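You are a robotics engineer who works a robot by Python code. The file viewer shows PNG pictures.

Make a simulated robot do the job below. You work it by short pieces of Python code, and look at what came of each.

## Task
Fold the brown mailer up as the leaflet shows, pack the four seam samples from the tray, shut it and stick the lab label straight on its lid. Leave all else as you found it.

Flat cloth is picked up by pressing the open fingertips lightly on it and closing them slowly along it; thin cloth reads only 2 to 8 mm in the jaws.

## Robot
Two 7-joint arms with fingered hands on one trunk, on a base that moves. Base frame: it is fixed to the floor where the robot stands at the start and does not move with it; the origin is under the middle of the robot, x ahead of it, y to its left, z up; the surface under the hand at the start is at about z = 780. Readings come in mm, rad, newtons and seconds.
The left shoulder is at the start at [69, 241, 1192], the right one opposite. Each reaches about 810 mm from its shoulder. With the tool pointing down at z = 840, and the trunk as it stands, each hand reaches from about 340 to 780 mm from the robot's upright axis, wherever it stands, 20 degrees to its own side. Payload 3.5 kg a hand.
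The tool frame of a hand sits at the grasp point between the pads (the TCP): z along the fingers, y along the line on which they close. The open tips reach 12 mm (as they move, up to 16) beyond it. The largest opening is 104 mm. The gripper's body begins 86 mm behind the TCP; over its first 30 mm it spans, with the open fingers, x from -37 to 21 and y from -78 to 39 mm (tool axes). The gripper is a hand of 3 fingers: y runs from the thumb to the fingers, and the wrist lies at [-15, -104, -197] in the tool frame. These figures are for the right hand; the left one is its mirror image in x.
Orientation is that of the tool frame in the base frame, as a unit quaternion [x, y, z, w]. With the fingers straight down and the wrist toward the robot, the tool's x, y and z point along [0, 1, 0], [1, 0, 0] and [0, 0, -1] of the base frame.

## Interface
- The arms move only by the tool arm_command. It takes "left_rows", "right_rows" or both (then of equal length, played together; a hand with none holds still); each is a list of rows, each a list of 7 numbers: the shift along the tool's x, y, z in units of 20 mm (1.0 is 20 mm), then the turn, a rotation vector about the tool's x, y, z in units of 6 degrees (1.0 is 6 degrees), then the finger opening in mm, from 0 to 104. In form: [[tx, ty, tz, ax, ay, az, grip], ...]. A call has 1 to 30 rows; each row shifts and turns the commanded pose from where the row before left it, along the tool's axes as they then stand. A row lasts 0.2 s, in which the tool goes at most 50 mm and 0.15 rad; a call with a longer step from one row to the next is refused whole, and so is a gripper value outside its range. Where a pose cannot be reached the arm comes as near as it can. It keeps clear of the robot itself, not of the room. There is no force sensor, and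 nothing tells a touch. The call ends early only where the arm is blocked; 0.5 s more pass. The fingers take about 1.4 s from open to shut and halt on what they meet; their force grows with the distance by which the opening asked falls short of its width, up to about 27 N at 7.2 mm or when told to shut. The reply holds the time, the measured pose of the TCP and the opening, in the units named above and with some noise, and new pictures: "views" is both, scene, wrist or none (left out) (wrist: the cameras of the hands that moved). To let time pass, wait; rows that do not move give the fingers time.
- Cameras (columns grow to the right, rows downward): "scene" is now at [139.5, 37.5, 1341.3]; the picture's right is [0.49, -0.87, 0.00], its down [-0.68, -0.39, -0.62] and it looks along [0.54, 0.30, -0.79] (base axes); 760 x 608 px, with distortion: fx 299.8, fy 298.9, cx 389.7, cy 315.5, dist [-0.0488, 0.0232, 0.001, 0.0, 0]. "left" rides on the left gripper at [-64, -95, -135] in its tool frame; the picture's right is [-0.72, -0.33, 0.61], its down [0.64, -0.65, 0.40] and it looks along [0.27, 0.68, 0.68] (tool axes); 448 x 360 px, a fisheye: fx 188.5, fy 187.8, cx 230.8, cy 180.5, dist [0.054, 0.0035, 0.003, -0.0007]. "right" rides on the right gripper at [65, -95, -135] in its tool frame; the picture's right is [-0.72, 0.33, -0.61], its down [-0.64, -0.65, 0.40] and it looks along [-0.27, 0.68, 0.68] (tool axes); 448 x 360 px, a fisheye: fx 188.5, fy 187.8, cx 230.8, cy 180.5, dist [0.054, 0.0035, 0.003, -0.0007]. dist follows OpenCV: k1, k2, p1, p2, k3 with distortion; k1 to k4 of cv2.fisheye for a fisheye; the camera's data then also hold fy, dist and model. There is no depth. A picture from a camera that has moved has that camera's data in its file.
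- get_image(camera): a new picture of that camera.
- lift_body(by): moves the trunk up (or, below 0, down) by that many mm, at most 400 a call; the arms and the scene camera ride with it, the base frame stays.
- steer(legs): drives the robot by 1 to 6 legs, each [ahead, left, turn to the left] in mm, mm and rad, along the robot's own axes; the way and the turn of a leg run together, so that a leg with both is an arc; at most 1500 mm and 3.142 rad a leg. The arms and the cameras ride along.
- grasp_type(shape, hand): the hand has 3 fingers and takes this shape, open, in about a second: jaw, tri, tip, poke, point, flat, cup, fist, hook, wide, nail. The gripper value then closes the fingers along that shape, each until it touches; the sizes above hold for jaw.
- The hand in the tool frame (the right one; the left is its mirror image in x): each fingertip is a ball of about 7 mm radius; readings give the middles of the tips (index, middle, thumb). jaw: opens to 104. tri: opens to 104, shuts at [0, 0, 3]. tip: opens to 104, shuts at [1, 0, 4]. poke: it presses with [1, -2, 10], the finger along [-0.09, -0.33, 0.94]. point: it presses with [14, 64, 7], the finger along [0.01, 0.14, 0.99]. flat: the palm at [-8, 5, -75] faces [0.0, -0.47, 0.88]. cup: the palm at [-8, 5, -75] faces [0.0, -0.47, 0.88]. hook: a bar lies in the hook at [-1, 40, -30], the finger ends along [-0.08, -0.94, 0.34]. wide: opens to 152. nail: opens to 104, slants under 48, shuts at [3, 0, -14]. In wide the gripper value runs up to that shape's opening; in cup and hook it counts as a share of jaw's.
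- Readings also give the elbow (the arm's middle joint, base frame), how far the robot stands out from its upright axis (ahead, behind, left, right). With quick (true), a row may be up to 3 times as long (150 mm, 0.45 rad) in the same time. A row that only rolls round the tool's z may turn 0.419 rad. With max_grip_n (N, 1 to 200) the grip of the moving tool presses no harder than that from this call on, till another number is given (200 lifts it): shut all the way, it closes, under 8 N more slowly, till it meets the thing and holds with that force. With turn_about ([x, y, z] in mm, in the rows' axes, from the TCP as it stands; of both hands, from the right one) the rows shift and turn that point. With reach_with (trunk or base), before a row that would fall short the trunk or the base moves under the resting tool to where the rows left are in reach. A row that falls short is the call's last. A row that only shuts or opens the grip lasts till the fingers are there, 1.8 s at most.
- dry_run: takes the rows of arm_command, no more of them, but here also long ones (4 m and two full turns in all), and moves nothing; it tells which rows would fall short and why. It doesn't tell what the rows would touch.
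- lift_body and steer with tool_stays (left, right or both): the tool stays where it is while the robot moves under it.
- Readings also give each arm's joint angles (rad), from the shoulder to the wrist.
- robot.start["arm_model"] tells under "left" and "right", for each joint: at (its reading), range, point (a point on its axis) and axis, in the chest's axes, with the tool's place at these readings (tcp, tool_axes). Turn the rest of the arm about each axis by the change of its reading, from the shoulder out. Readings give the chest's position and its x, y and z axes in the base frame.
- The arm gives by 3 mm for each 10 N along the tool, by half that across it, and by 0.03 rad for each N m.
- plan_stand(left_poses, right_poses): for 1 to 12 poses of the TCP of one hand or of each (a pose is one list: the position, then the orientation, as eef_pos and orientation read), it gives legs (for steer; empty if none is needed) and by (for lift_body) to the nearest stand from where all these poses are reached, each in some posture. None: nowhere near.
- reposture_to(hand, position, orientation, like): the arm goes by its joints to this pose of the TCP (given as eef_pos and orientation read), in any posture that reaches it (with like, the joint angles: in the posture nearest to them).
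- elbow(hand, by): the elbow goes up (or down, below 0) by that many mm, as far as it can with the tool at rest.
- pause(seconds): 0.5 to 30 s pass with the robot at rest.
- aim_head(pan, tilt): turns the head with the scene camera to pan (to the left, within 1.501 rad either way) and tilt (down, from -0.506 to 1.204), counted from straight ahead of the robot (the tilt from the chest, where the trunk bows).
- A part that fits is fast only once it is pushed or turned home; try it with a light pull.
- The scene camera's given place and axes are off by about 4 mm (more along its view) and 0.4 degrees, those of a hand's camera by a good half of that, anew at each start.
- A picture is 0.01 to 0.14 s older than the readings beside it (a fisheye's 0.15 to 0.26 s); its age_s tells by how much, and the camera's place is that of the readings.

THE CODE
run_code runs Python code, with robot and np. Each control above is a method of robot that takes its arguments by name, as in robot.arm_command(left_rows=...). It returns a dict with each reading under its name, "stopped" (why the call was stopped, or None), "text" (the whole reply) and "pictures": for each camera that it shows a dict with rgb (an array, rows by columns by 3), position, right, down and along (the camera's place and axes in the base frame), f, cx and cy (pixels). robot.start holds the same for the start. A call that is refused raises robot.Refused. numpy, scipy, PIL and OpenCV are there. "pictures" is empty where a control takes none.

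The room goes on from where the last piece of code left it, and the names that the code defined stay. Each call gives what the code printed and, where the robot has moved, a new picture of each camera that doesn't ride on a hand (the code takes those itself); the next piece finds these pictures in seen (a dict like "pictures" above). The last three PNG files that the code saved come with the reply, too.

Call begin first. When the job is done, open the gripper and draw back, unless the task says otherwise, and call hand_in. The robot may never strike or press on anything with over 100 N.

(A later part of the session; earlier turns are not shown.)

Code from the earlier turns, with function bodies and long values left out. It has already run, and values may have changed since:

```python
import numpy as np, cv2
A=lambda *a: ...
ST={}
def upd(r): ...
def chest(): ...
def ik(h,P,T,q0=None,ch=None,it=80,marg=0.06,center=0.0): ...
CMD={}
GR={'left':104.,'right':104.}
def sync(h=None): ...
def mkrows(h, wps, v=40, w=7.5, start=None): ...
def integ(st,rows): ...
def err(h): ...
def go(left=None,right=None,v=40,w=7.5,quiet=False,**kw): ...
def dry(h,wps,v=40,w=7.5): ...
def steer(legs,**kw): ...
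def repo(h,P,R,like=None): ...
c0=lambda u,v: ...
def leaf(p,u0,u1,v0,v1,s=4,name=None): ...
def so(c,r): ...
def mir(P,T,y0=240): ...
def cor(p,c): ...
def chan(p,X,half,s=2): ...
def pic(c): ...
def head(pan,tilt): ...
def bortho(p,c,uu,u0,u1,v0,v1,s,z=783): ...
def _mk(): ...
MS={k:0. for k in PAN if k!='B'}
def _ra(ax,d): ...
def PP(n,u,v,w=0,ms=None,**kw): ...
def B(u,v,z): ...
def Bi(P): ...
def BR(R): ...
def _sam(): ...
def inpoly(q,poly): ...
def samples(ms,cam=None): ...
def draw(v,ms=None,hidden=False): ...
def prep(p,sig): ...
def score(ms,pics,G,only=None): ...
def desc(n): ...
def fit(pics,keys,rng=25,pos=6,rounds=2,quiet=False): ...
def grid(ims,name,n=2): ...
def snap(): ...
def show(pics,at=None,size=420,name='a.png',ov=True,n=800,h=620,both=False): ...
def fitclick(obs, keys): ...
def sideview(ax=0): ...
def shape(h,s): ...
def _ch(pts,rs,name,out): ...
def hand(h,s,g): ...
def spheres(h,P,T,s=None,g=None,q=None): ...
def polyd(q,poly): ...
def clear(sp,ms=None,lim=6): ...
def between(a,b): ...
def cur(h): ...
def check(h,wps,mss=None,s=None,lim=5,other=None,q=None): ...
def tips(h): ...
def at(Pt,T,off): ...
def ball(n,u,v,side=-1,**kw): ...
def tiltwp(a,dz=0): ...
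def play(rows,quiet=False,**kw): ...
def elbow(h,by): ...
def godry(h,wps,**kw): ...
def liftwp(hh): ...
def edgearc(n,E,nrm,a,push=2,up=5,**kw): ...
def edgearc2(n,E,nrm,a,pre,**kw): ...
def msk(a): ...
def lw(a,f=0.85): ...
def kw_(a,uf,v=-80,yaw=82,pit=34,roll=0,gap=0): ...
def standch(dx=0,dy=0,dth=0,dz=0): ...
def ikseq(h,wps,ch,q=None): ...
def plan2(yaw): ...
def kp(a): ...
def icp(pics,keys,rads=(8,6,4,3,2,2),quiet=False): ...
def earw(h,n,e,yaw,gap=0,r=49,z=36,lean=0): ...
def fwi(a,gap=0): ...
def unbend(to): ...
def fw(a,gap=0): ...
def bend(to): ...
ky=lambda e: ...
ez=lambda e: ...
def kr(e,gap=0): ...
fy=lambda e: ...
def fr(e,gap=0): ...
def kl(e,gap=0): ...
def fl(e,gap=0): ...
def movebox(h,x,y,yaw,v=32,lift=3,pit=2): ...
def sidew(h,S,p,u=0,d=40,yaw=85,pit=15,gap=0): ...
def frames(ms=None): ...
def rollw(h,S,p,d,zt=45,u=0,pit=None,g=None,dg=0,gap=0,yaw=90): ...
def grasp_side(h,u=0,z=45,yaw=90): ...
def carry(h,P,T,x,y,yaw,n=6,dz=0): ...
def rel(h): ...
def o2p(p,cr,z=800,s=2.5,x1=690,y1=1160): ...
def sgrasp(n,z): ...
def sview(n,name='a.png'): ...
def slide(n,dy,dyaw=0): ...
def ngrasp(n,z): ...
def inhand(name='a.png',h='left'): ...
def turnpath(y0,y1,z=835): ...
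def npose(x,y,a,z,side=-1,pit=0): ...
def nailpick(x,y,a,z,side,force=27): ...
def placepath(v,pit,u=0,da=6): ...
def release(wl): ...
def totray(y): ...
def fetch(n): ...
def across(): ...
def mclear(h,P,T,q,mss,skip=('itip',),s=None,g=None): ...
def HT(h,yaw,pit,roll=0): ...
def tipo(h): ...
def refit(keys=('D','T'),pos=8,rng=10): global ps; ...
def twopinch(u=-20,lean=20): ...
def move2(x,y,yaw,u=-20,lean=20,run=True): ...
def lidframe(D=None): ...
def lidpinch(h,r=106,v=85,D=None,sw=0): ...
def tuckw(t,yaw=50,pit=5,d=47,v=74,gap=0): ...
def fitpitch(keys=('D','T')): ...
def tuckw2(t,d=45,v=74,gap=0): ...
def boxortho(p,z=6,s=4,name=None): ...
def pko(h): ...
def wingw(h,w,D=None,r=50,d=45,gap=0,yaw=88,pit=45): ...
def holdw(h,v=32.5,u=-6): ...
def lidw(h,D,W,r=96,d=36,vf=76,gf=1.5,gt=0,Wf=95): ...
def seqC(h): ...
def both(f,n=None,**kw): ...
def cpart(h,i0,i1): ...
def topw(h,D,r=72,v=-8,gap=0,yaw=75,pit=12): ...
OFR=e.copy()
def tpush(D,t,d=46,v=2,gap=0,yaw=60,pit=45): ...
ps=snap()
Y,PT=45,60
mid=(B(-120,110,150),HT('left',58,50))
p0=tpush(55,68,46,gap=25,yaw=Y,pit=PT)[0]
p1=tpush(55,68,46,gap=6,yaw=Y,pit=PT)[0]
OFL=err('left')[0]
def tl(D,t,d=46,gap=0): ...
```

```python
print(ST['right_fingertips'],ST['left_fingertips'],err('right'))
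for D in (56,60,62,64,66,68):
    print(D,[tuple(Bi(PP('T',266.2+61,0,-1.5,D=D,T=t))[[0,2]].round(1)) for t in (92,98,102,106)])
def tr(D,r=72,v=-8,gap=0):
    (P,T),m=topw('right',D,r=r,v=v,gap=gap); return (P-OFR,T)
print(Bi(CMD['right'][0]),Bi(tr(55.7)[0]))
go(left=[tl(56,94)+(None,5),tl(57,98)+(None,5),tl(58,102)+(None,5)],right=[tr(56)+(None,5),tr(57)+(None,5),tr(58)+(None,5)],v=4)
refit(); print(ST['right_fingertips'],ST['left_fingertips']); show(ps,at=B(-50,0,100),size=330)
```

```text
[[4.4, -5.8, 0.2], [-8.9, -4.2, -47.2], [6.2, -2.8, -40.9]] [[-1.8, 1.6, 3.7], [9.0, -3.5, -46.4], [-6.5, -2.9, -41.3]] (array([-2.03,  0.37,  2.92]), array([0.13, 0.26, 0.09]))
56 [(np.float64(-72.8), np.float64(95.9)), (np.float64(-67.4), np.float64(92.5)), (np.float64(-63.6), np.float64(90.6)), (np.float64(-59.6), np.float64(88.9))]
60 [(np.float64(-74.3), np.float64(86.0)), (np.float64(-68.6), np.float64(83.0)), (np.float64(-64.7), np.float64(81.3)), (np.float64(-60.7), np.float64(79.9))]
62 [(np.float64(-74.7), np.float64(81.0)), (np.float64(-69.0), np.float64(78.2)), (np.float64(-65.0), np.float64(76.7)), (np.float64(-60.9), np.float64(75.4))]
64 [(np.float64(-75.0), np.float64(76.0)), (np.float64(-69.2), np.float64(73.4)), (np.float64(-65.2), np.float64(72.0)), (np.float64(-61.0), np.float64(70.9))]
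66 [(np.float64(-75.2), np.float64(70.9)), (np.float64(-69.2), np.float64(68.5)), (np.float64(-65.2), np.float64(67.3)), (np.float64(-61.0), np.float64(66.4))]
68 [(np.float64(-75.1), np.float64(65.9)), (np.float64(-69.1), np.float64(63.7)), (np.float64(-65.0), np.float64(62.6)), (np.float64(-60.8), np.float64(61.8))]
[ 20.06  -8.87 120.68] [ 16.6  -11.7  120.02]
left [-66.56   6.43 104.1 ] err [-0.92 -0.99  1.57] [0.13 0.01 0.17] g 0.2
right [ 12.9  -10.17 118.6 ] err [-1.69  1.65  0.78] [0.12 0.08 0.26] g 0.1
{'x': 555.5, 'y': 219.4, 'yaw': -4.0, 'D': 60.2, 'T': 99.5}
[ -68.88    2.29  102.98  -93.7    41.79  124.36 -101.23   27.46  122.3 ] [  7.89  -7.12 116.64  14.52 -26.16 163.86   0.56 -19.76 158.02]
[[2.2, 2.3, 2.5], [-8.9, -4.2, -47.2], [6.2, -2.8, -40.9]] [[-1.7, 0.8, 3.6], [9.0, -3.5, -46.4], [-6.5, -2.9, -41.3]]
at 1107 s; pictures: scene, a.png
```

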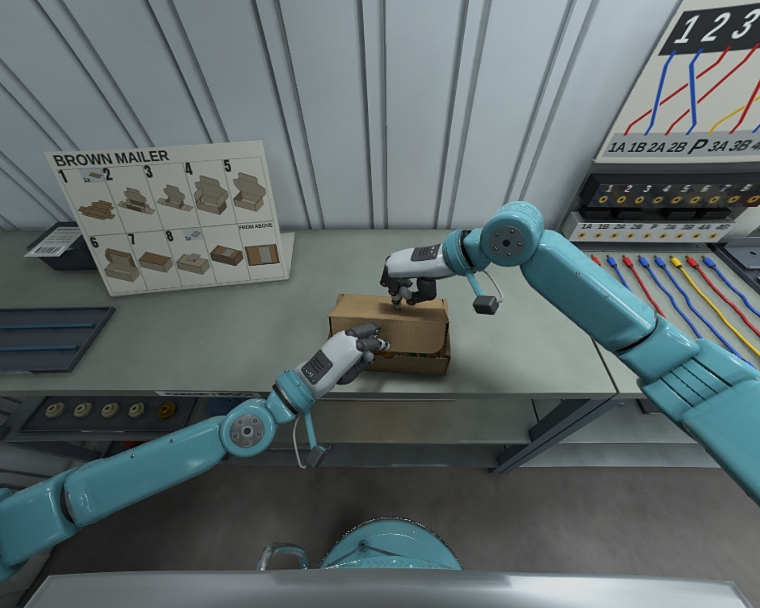

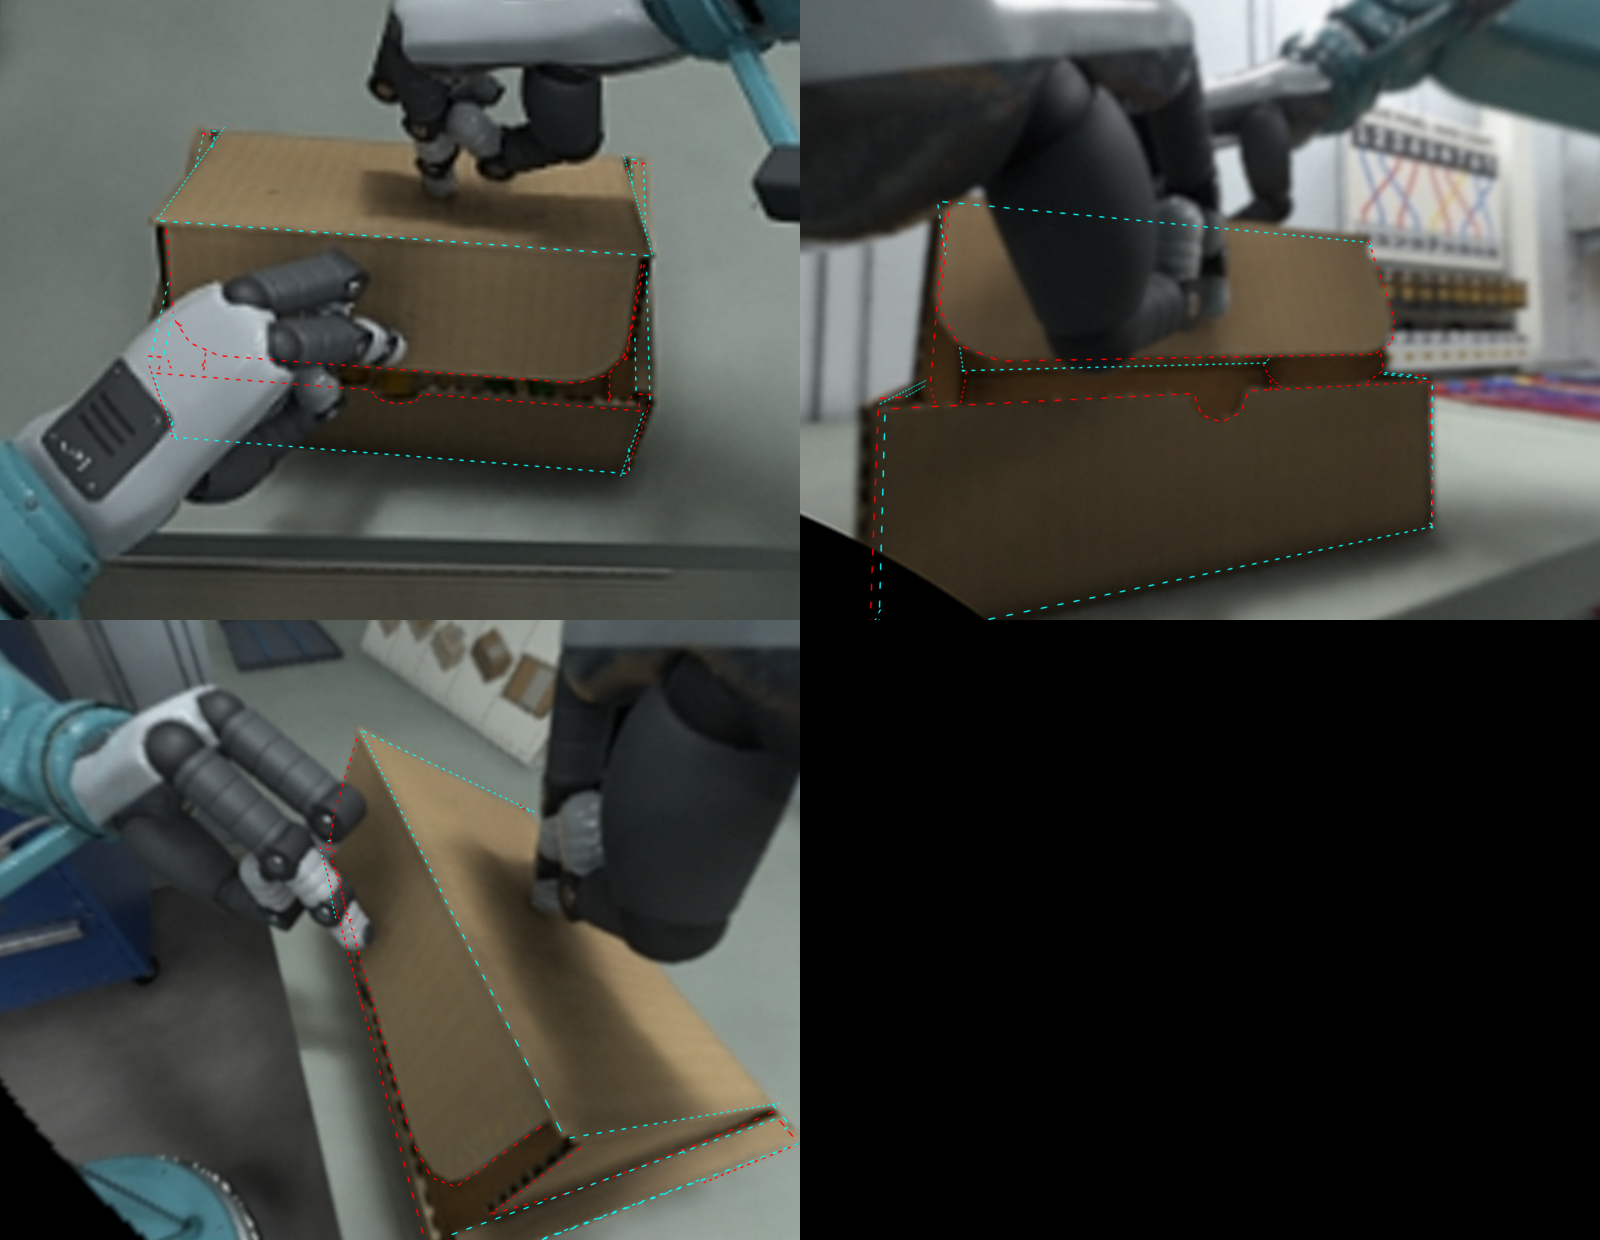

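```python
Rt,ot=frames(MS)['T']; loc=(tips('left')[0]-ot)@Rt; print(loc, loc[0]-266.2)
Rd,od=frames(MS)['D']; locd=(tips('right')[0]-od)@Rd; print(locd, locd[0]-135.2)
d0=loc[0]-266.2
L0=CMD['left']; Rr0=CMD['right']; D0,T0=MS['D'],MS['T']
def tl2(D,t,dd=0): return (L0[0]+PP('T',loc[0]+dd,loc[1],loc[2],D=D,T=t)-PP('T',*loc,D=D0,T=T0),L0[1],None,4)
def tr2(D): return (Rr0[0]+PP('D',*locd,D=D)-PP('D',*locd,D=D0),Rr0[1],None,4)
seq=[(60.2,103),(60.5,106),(62,106.5),(63.5,106.5)]
go(left=[tl2(*s) for s in seq],right=[tr2(s[0]) for s in seq],v=4)
refit(); print(ST['right_fingertips'],ST['left_fingertips']); show(ps,at=B(-60,0,85),size=300)
```

```text
[308.2    2.29 -10.93] 41.997261894213125
[211.52  -7.12  -8.33] 76.32398649490227
left [-64.97   7.33  92.3 ] err [1.46 0.21 0.35] [0.13 0.01 0.17] g 0.2
right [  7.09 -11.32 115.3 ] err [-1.41  0.67  1.06] [0.23 0.06 0.27] g 0.1
{'x': 555.4, 'y': 220.1, 'yaw': -4.0, 'D': 63.3, 'T': 102.2}
[-68.1    7.25  85.7  -88.41  42.37 112.56 -95.93  28.02 110.5 ] [  6.03 -10.2  112.85  12.42 -27.89 160.53  -1.54 -21.5  154.7 ]
[[1.6, 0.9, 2.7], [-8.9, -4.2, -47.2], [6.2, -2.8, -40.9]] [[-1.8, -7.1, 0.9], [9.0, -3.5, -46.4], [-6.5, -2.9, -41.3]]
at 1111 s; pictures: scene, a.png
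```

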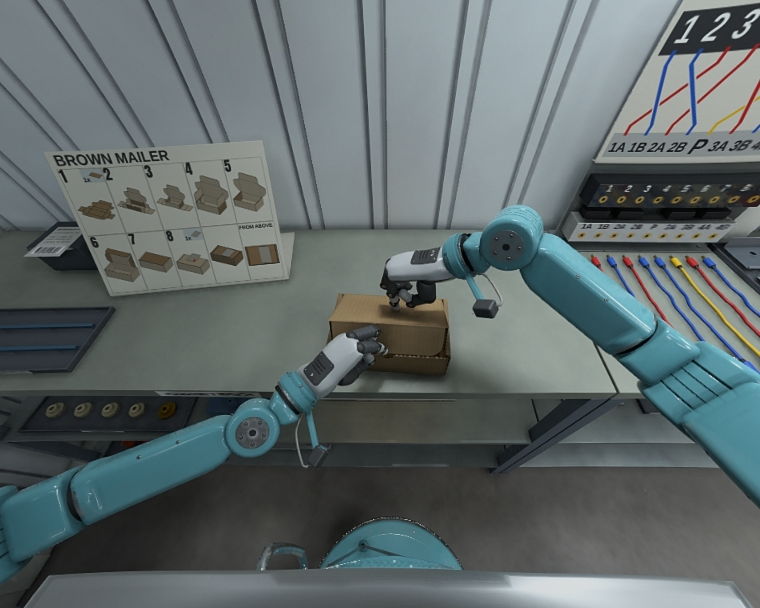

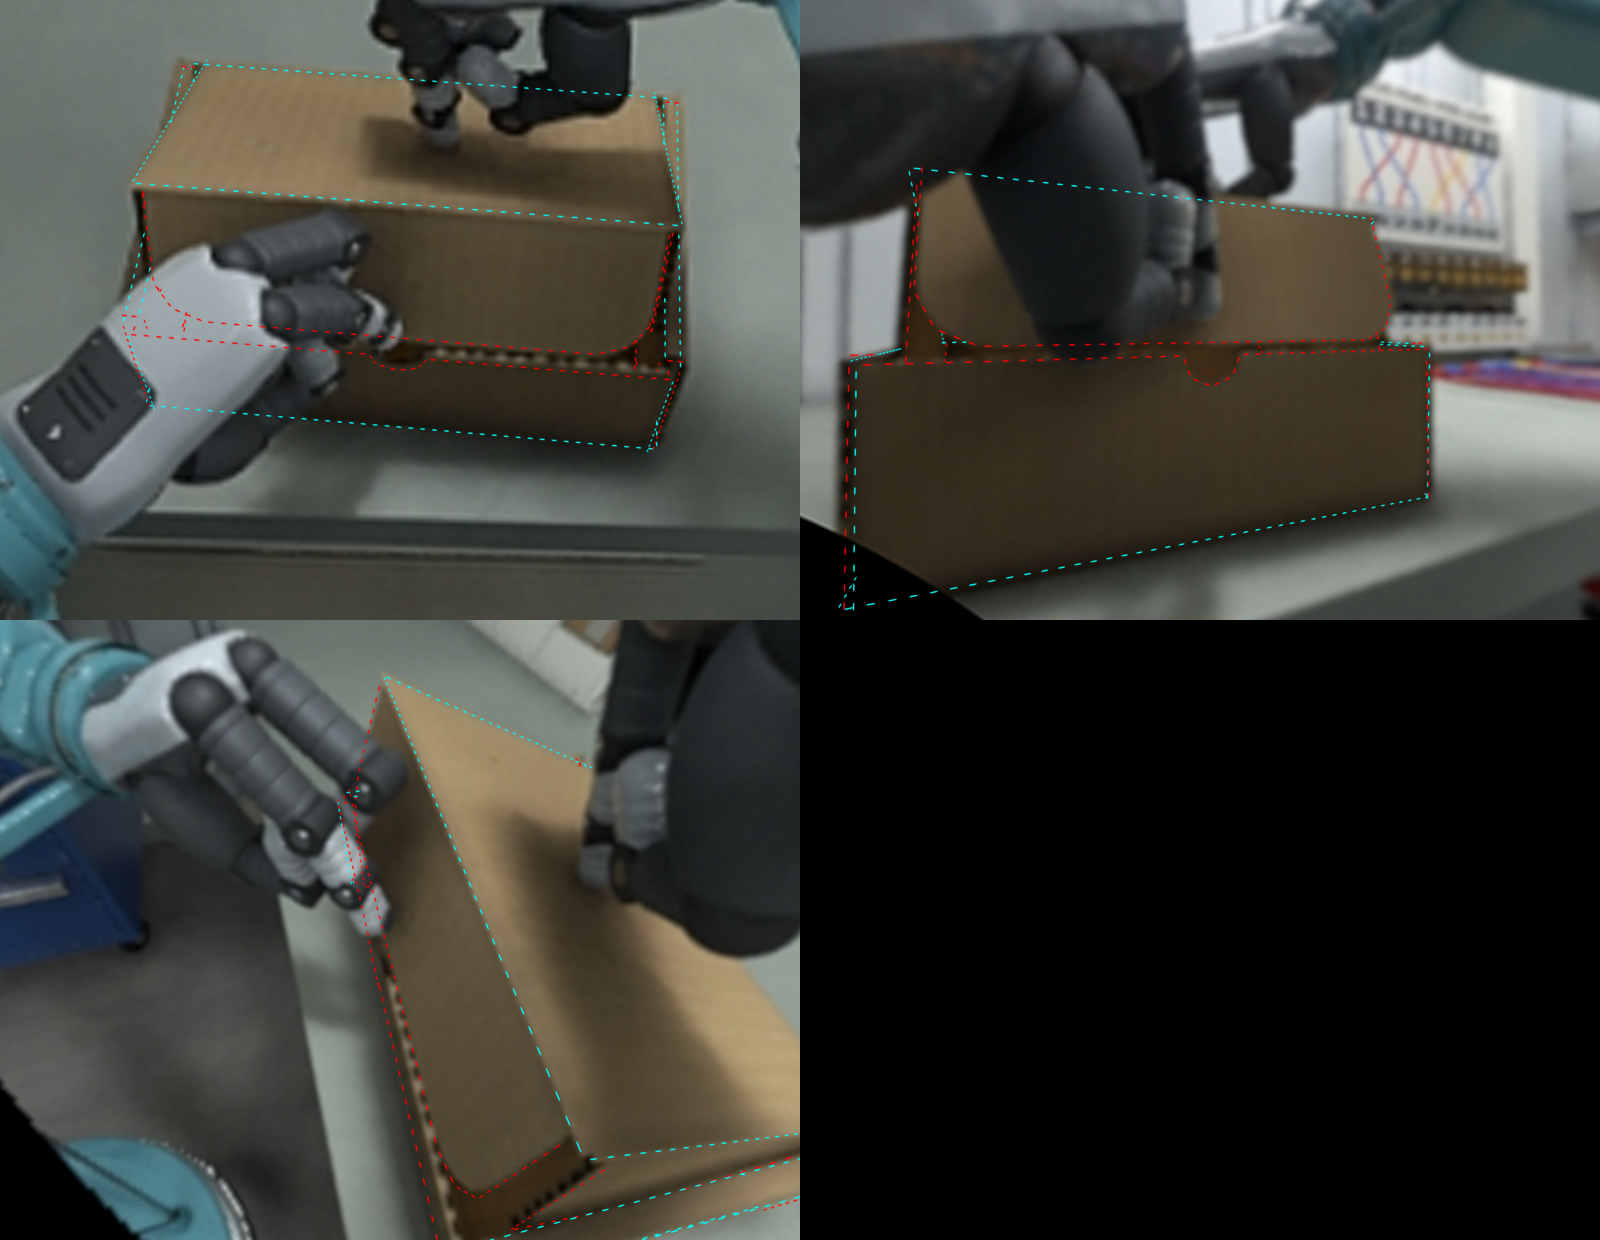

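```python
Rd,od=frames(MS)['D']; locd=(tips('right')[0]-od)@Rd; Rr0=CMD['right']; D0=MS['D']; L0=CMD['left']
def bl(du,dv,dz,n=4): return (L0[0]+BR(np.eye(3))@A(du,dv,dz),L0[1],None,n)
go(left=[bl(2.5,0,1),bl(3,0,-1),bl(3,0,-3),bl(3,0,-4)],right=[tr2(D0),tr2(D0+1.5),tr2(D0+3),tr2(D0+4.5)],v=4)
refit(); print(ST['right_fingertips'],ST['left_fingertips']); show(ps,at=B(-60,0,85),size=300)
```

```text
left [-61.89   5.68  87.2 ] err [ 1.37 -0.68 -0.75] [0.11 0.05 0.02] g 0.2
right [  4.02 -10.73 111.2 ] err [-1.34  1.95  2.01] [0.23 0.06 0.27] g 0.1
{'x': 554.9, 'y': 219.7, 'yaw': -4.1, 'D': 67.8, 'T': 105.5}
[-66.61   7.37  81.44 -84.82  41.97 107.46 -92.37  27.64 105.41] [  2.68  -9.91 108.52   9.76 -26.14 156.43  -4.2  -19.75 150.6 ]
[[1.9, -0.7, 2.6], [-8.9, -4.2, -47.2], [6.2, -2.8, -40.9]] [[-2.8, -7.3, -1.1], [9.0, -3.5, -46.4], [-6.5, -2.9, -41.3]]
at 1115 s; pictures: scene, a.png
```

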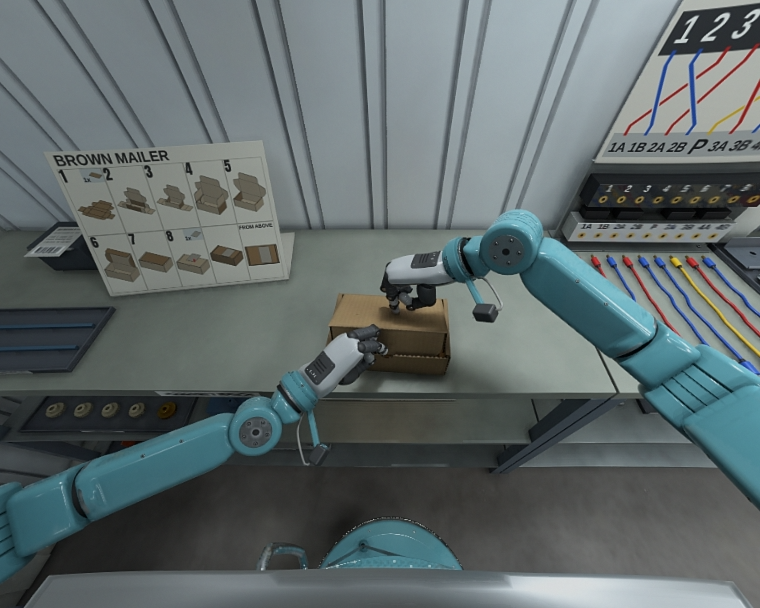

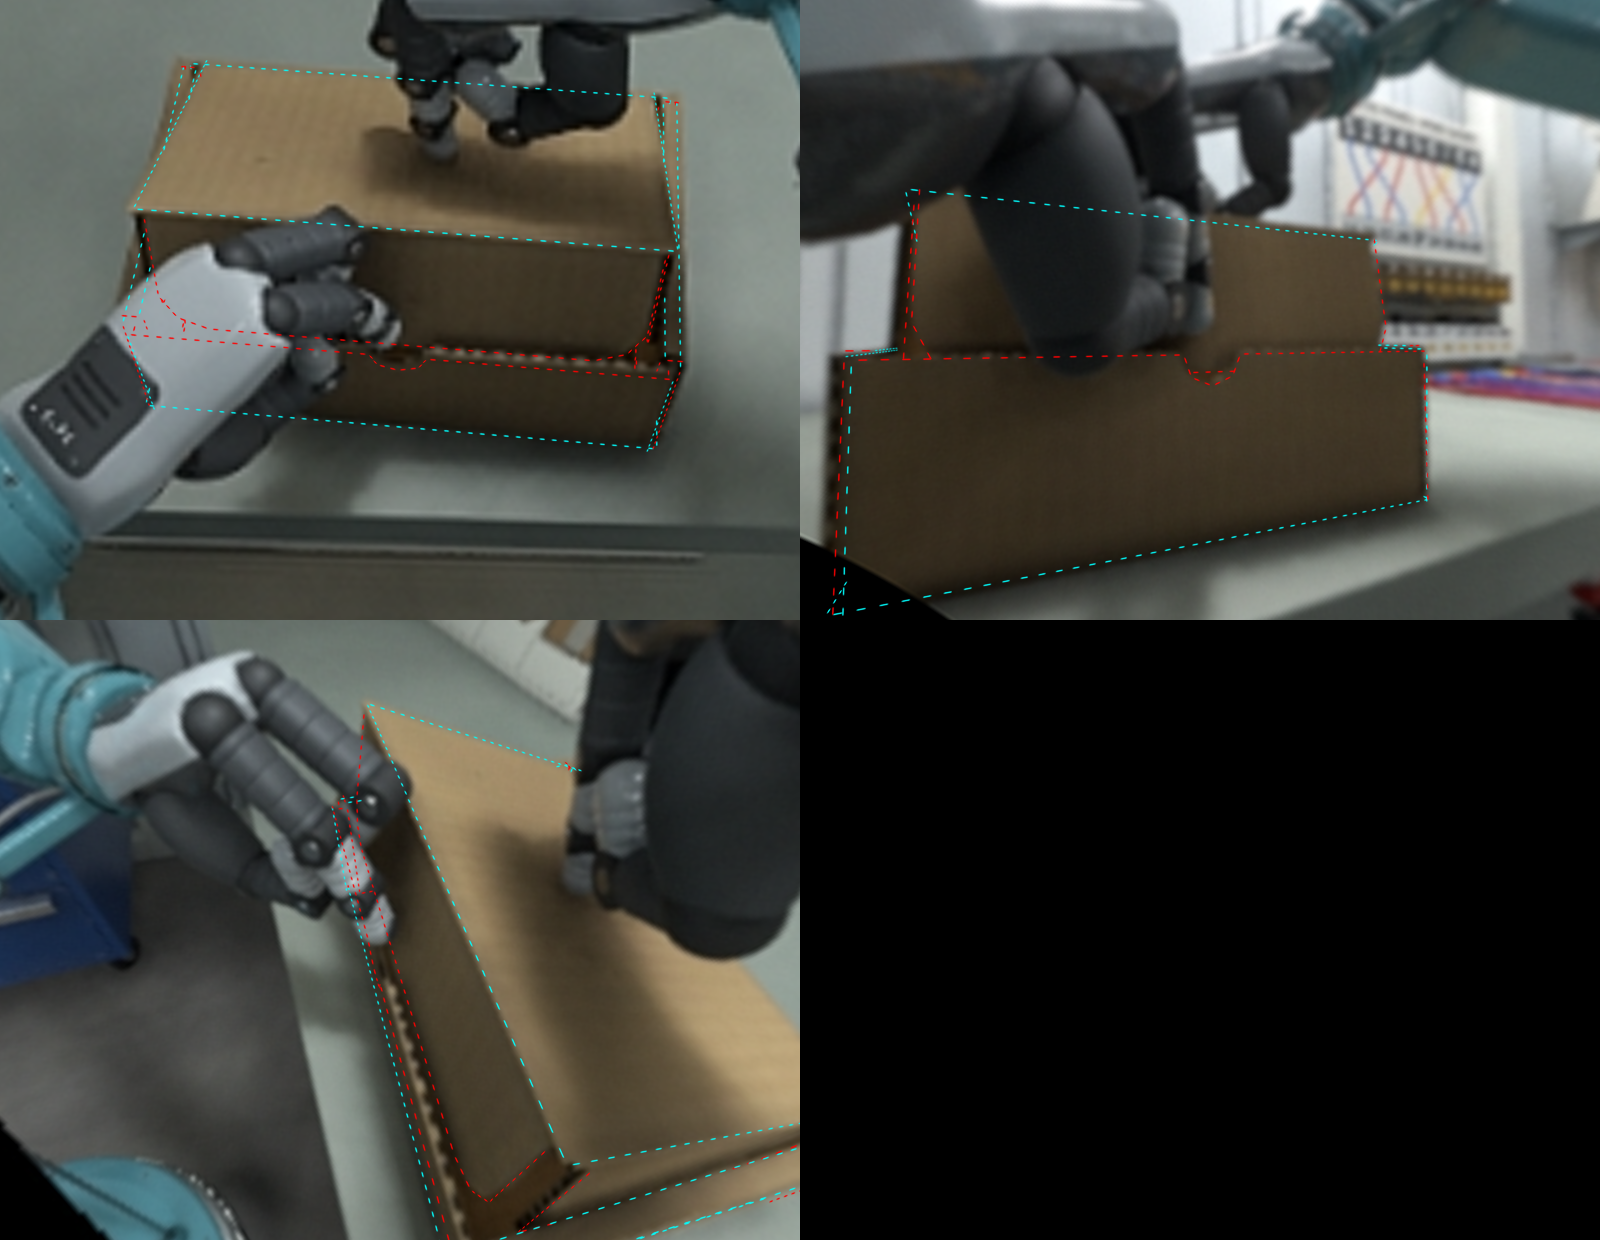

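```python
Rd,od=frames(MS)['D']; locd=(tips('right')[0]-od)@Rd; Rr0=CMD['right']; D0=MS['D']; L0=CMD['left']
go(left=[bl(-1.5,0,-1),bl(-5,0,0),bl(-10,0,2),bl(-16,2,4),bl(-30,10,10)],right=[tr2(D0+1.5),tr2(D0+2.5),tr2(D0+3.5),tr2(D0+4.5),tr2(D0+5)],v=4)
refit(); print(ST['right_fingertips'],ST['left_fingertips']); show(ps,at=B(-60,0,85),size=300)
```

```text
left [-91.01  15.64  98.5 ] err [ 1.69 -1.18  0.55] [0.22 0.05 0.19] g 0.2
right [  1.17 -10.5  105.9 ] err [-1.63  1.72  2.62] [ 0.21 -0.06  0.26] g 0.1
{'x': 555.2, 'y': 219.1, 'yaw': -4.0, 'D': 73.1, 'T': 109.1}
[ -90.84   12.48   97.76 -114.83   52.11  118.83 -122.36   37.77  116.75] [ -1.39  -7.69 102.67   5.91 -25.82 151.14  -8.03 -19.41 145.28]
[[2.7, 0.9, 3.5], [-8.9, -4.2, -47.2], [6.2, -2.8, -40.9]] [[-2.4, 0.9, 3.0], [9.0, -3.5, -46.4], [-6.5, -2.9, -41.3]]
at 1120 s; pictures: scene, a.png
```

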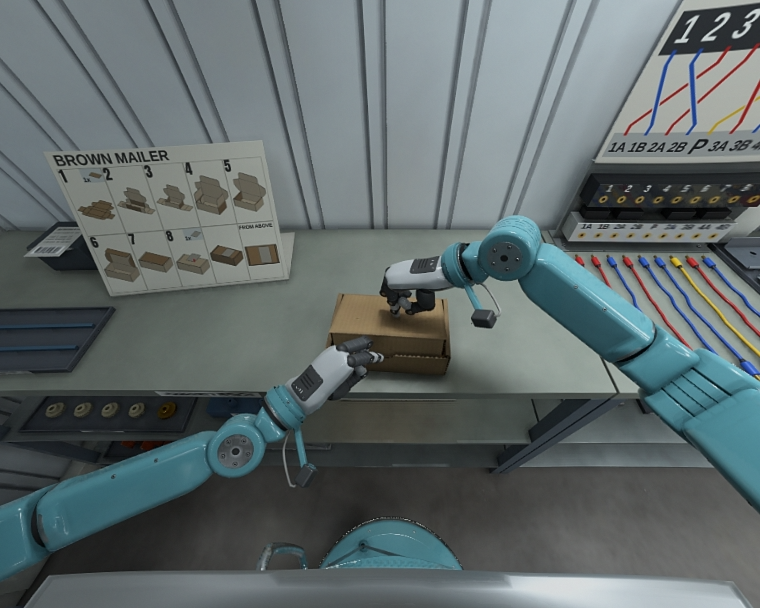

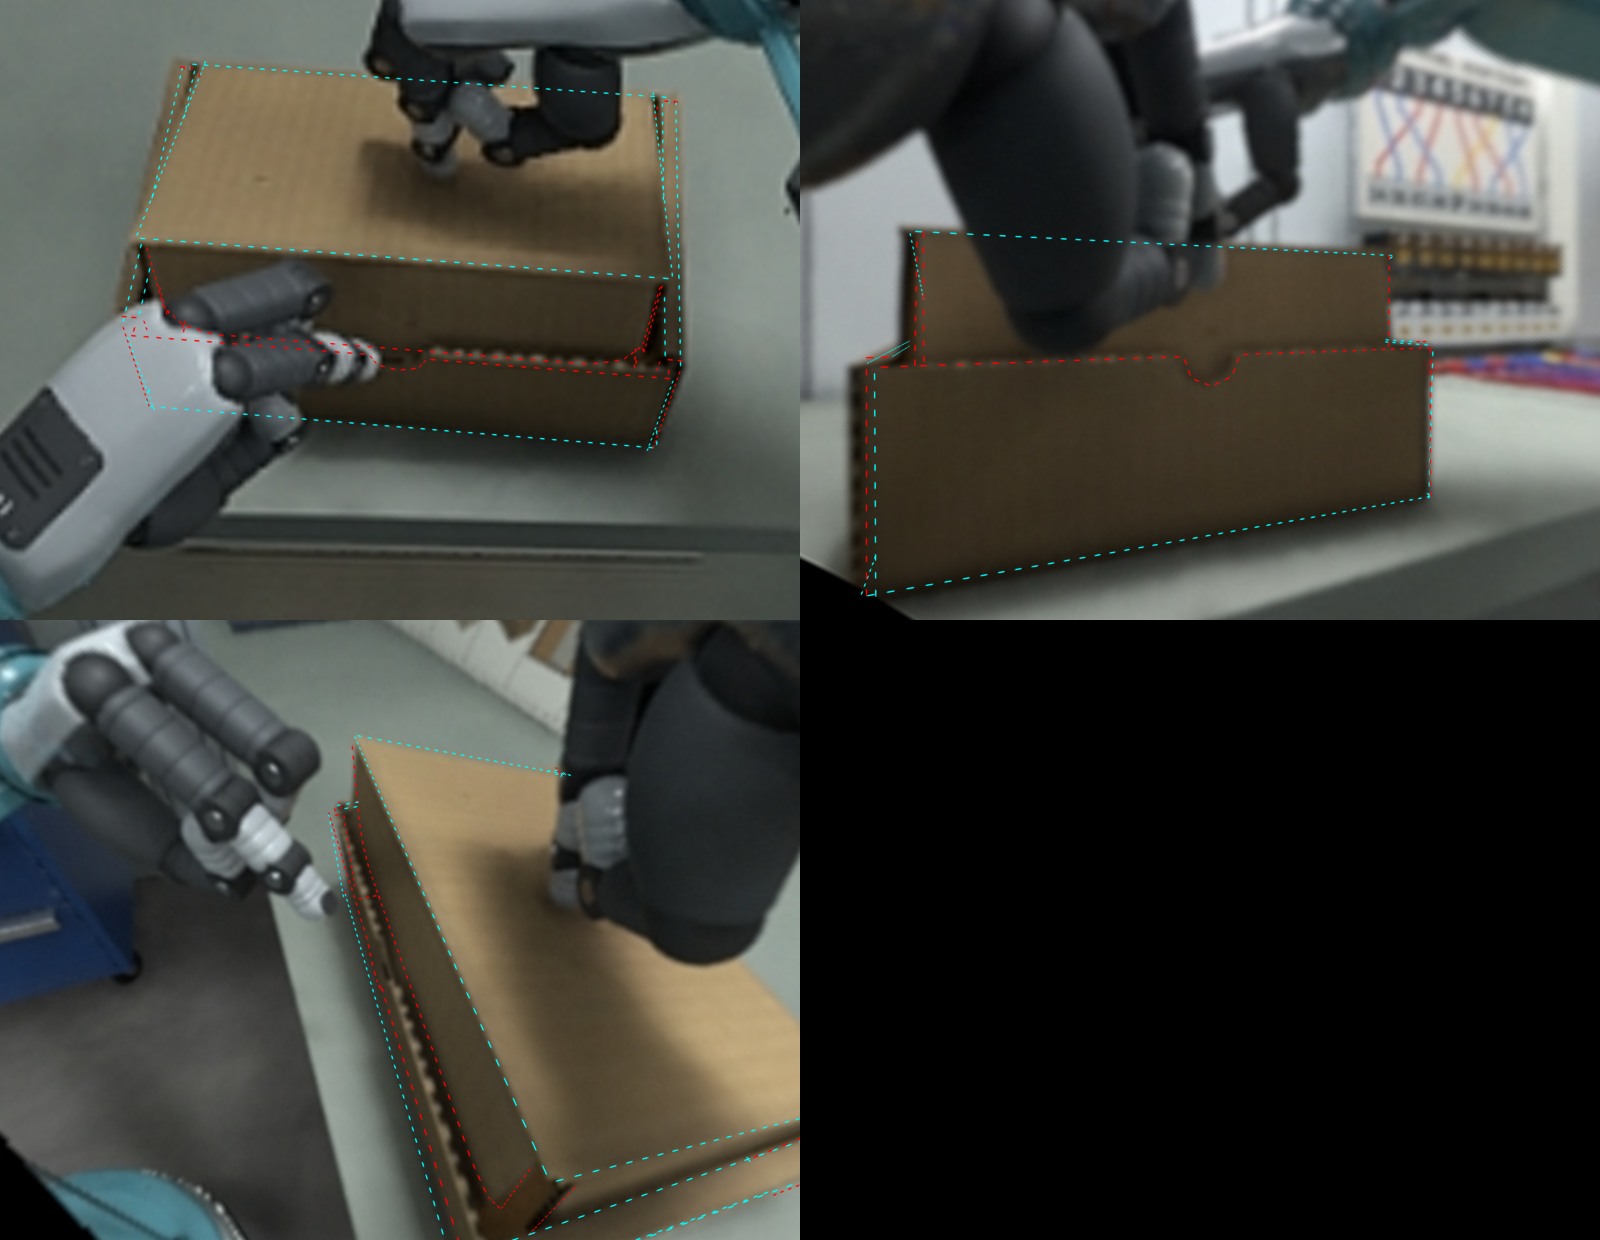

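```python
Rd,od=frames(MS)['D']; locd=(tips('right')[0]-od)@Rd; Rr0=CMD['right']; D0=MS['D']; L0=CMD['left']
go(right=[tr2(D) for D in np.arange(75,87.1,2)],v=4)
refit(keys=('D',)); print(ST['right_fingertips'],ST['left_fingertips']); show(ps,at=B(-40,0,70),size=300,ov=False)
```

```text
right [ -5.05 -10.55  86.7 ] err [-1.73  1.12  1.21] [0.12 0.08 0.26] g 0.1
{'x': 557.0, 'y': 219.0, 'yaw': -3.7, 'D': 87.5}
[ -92.49   12.81   97.76 -116.28   52.56  118.83 -123.88   38.26  116.75] [ -8.81  -8.67  84.23  -1.82 -26.39 131.96 -15.74 -19.92 126.12]
[[2.3, 0.8, 2.7], [-8.9, -4.2, -47.2], [6.2, -2.8, -40.9]] [[-2.4, 0.9, 3.0], [9.0, -3.5, -46.4], [-6.5, -2.9, -41.3]]
at 1126 s; pictures: scene, a.png
```

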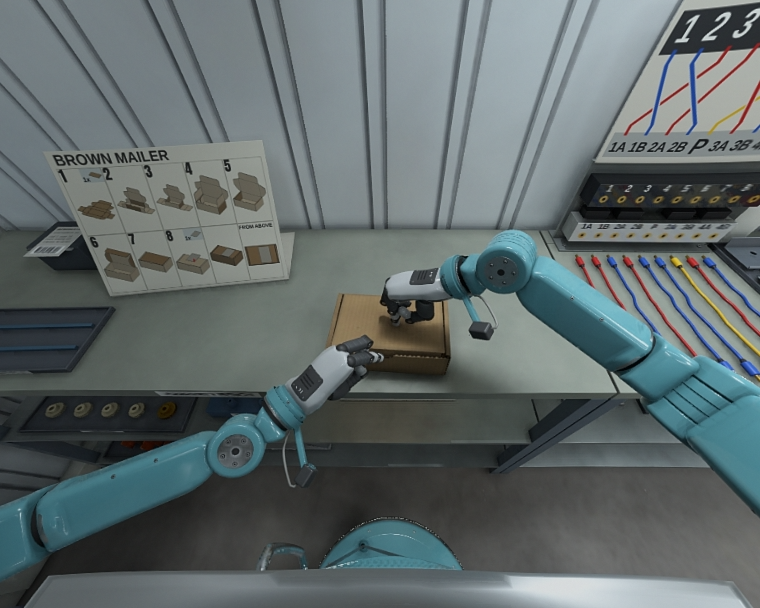

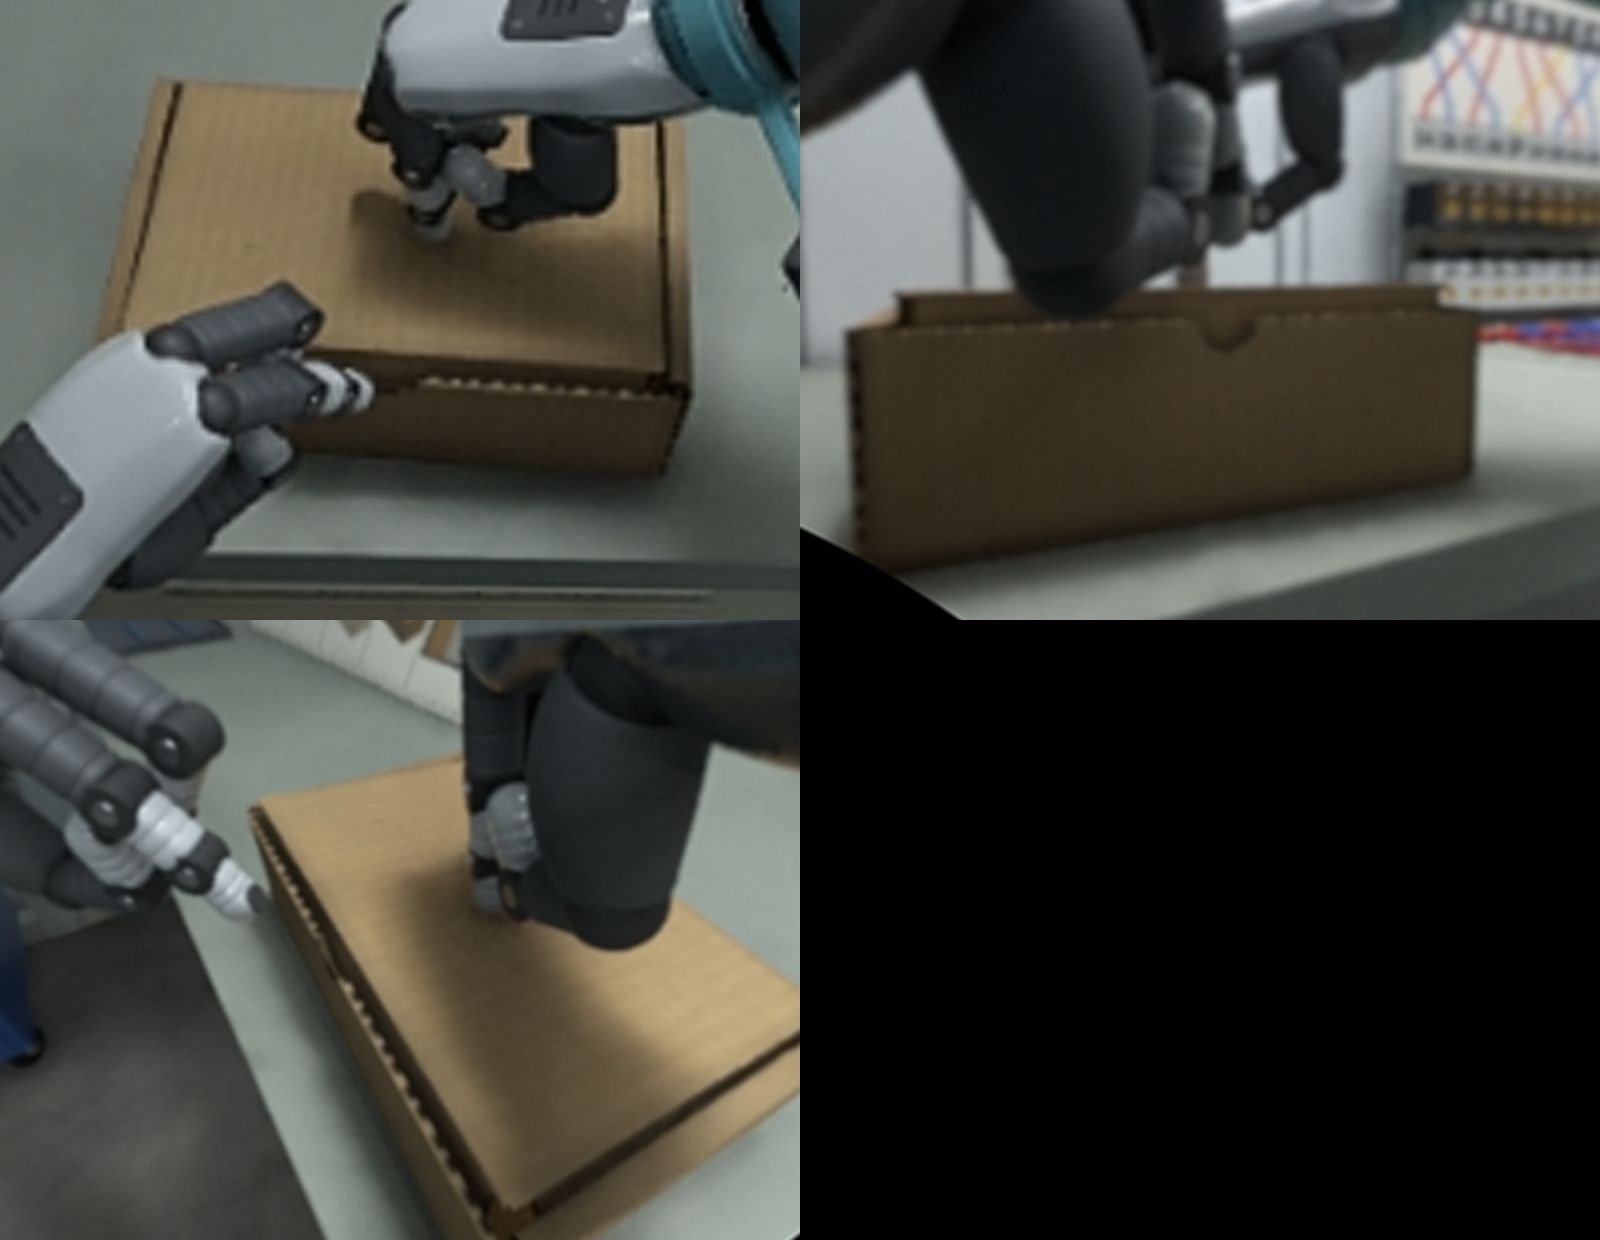

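```python
Rr0=CMD['right']
def br(du,dv,dz,n=4): return (Rr0[0]+BR(np.eye(3))@A(du,dv,dz),Rr0[1],None,n)
go(right=[br(-0.3,0,-2.5),br(-0.5,0,-5.5)],v=4)
refit(keys=('D',)); print(ST['right_fingertips'],ST['left_fingertips']); show(ps,at=B(-40,0,70),size=300,ov=False)
```

```text
right [ -8.08 -11.34  81.8 ] err [-2.43  0.39  1.81] [0.23 0.06 0.27] g 0.1
{'x': 556.9, 'y': 219.6, 'yaw': -3.7, 'D': 91.6}
[ -92.45   12.38   97.76 -116.21   52.15  118.83 -123.82   37.85  116.75] [-10.49 -11.73  79.76  -2.85 -27.83 127.03 -16.77 -21.34 121.2 ]
[[2.5, -0.9, 1.9], [-8.9, -4.2, -47.2], [6.2, -2.8, -40.9]] [[-2.4, 0.9, 3.0], [9.0, -3.5, -46.4], [-6.5, -2.9, -41.3]]
at 1129 s; pictures: scene, a.png
```

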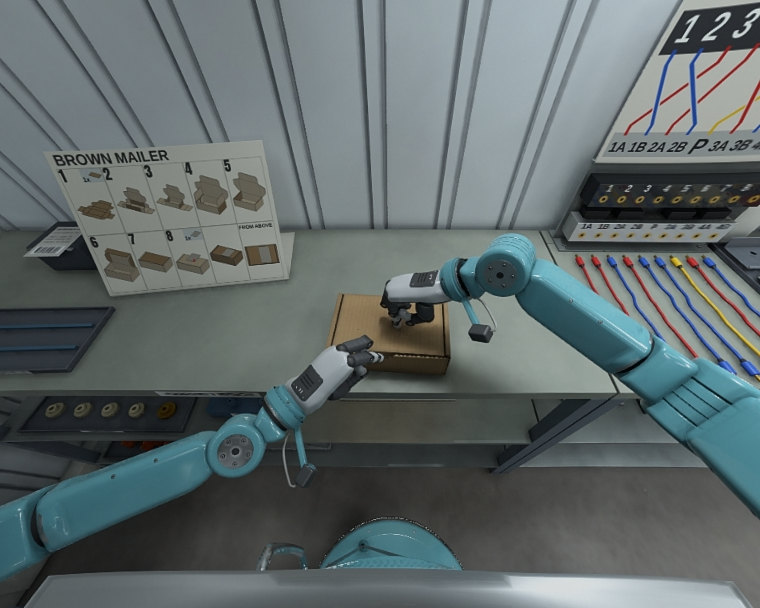

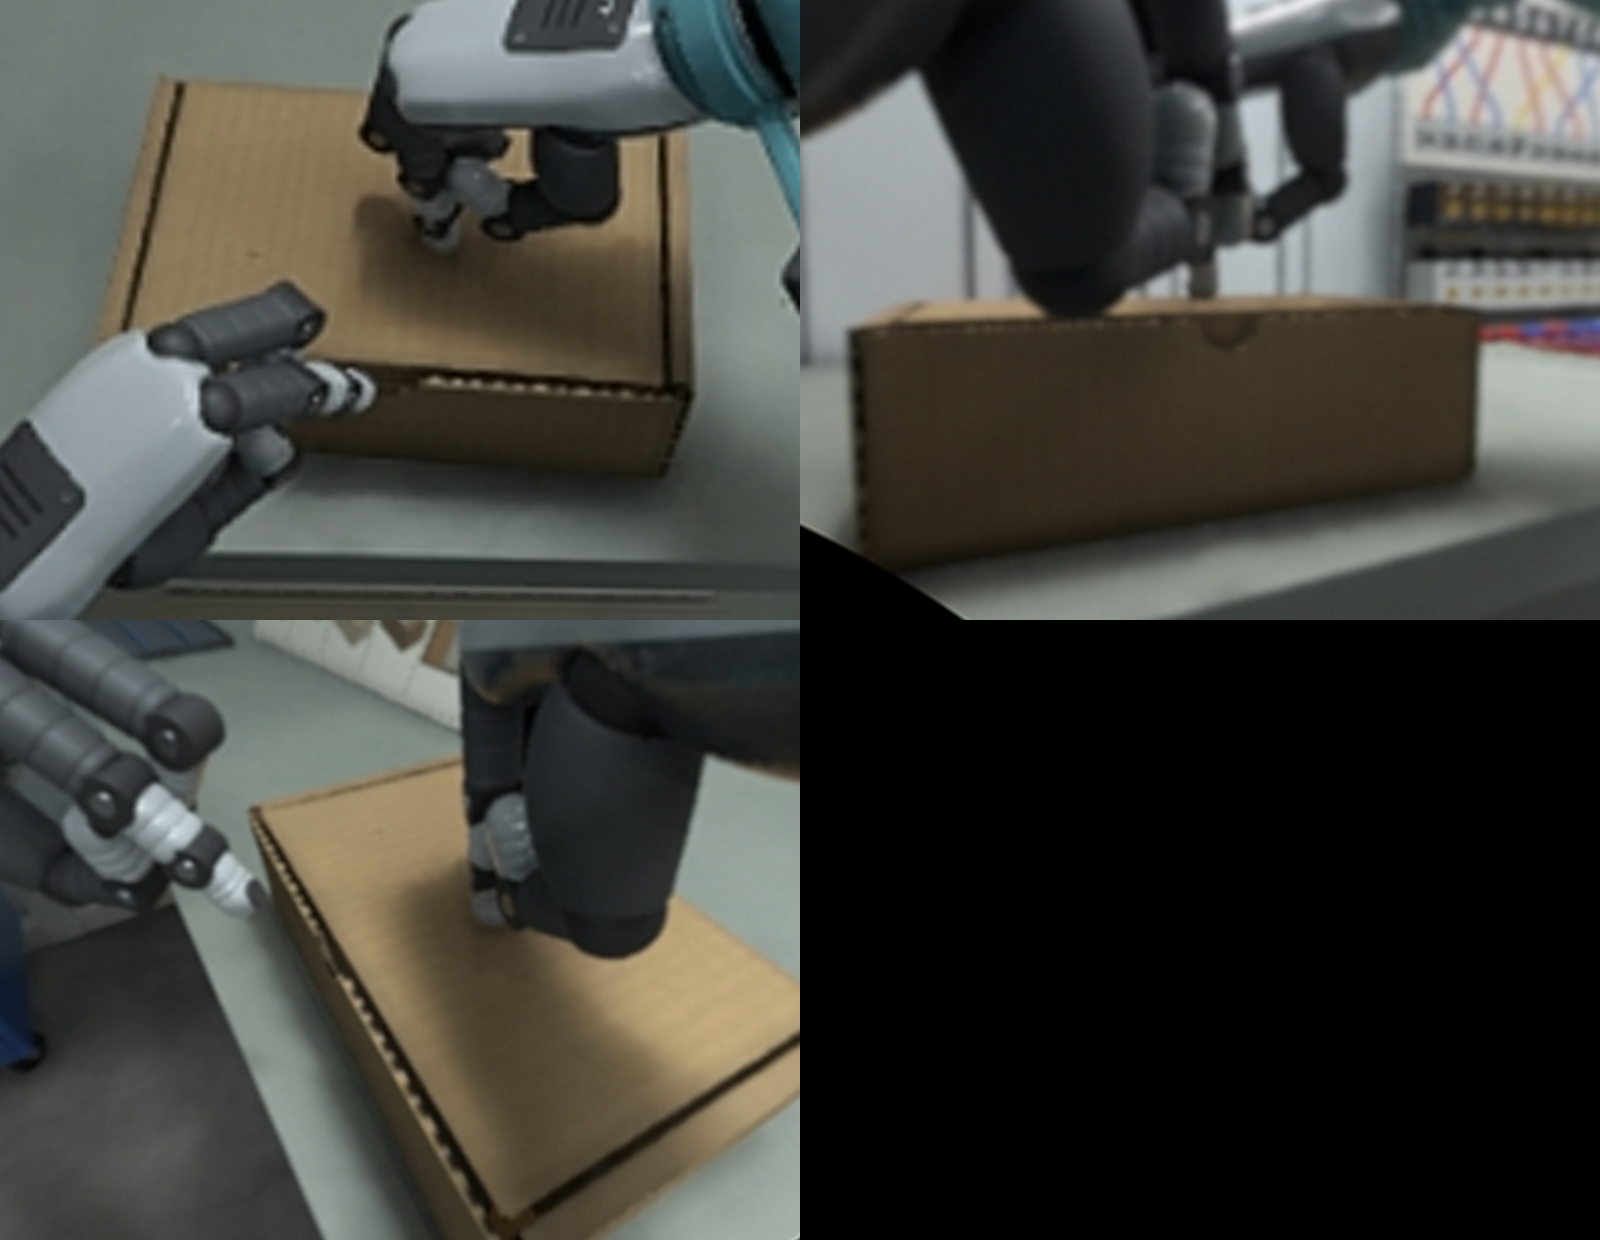

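```python
Rr0=CMD['right']
go(right=[br(0,0,-2)],v=4); upd(robot.pause(seconds=1.5)); print(ST['right_fingertips'],Bi(tips('right')[0]))
pa=snap()
go(right=[br(0,0,0),br(0,0,3),br(0,0,7)],v=4); upd(robot.pause(seconds=1.5))
refit(keys=('D',)); print(ST['right_fingertips']); show(pa,at=B(-40,0,70),size=300,ov=False,name='b.png'); show(ps,at=B(-40,0,70),size=300,ov=False)
```

```text
right [ -7.11 -12.46  79.2 ] err [-1.63 -0.21  1.21] [0.12 0.08 0.26] g 0.1
[[0.6, 5.5, 4.4], [-8.9, -4.2, -47.2], [6.2, -2.8, -40.9]] [-6.32 -7.02 77.66]
right [ -7.42 -10.67  87.5 ] err [-1.83  1.59  0.51] [0.12 0.08 0.26] g 0.1
{'x': 556.2, 'y': 219.6, 'yaw': -3.7, 'D': 93.0}
[ -91.52   12.32   97.66 -115.32   52.06  118.73 -122.92   37.76  116.65] [ -8.55  -9.44  84.17  -1.68 -26.43 132.56 -15.6  -19.96 126.72]
[[2.0, 0.0, 3.2], [-8.9, -4.2, -47.2], [6.2, -2.8, -40.9]]
at 1137 s; pictures: scene, b.png, a.png
```

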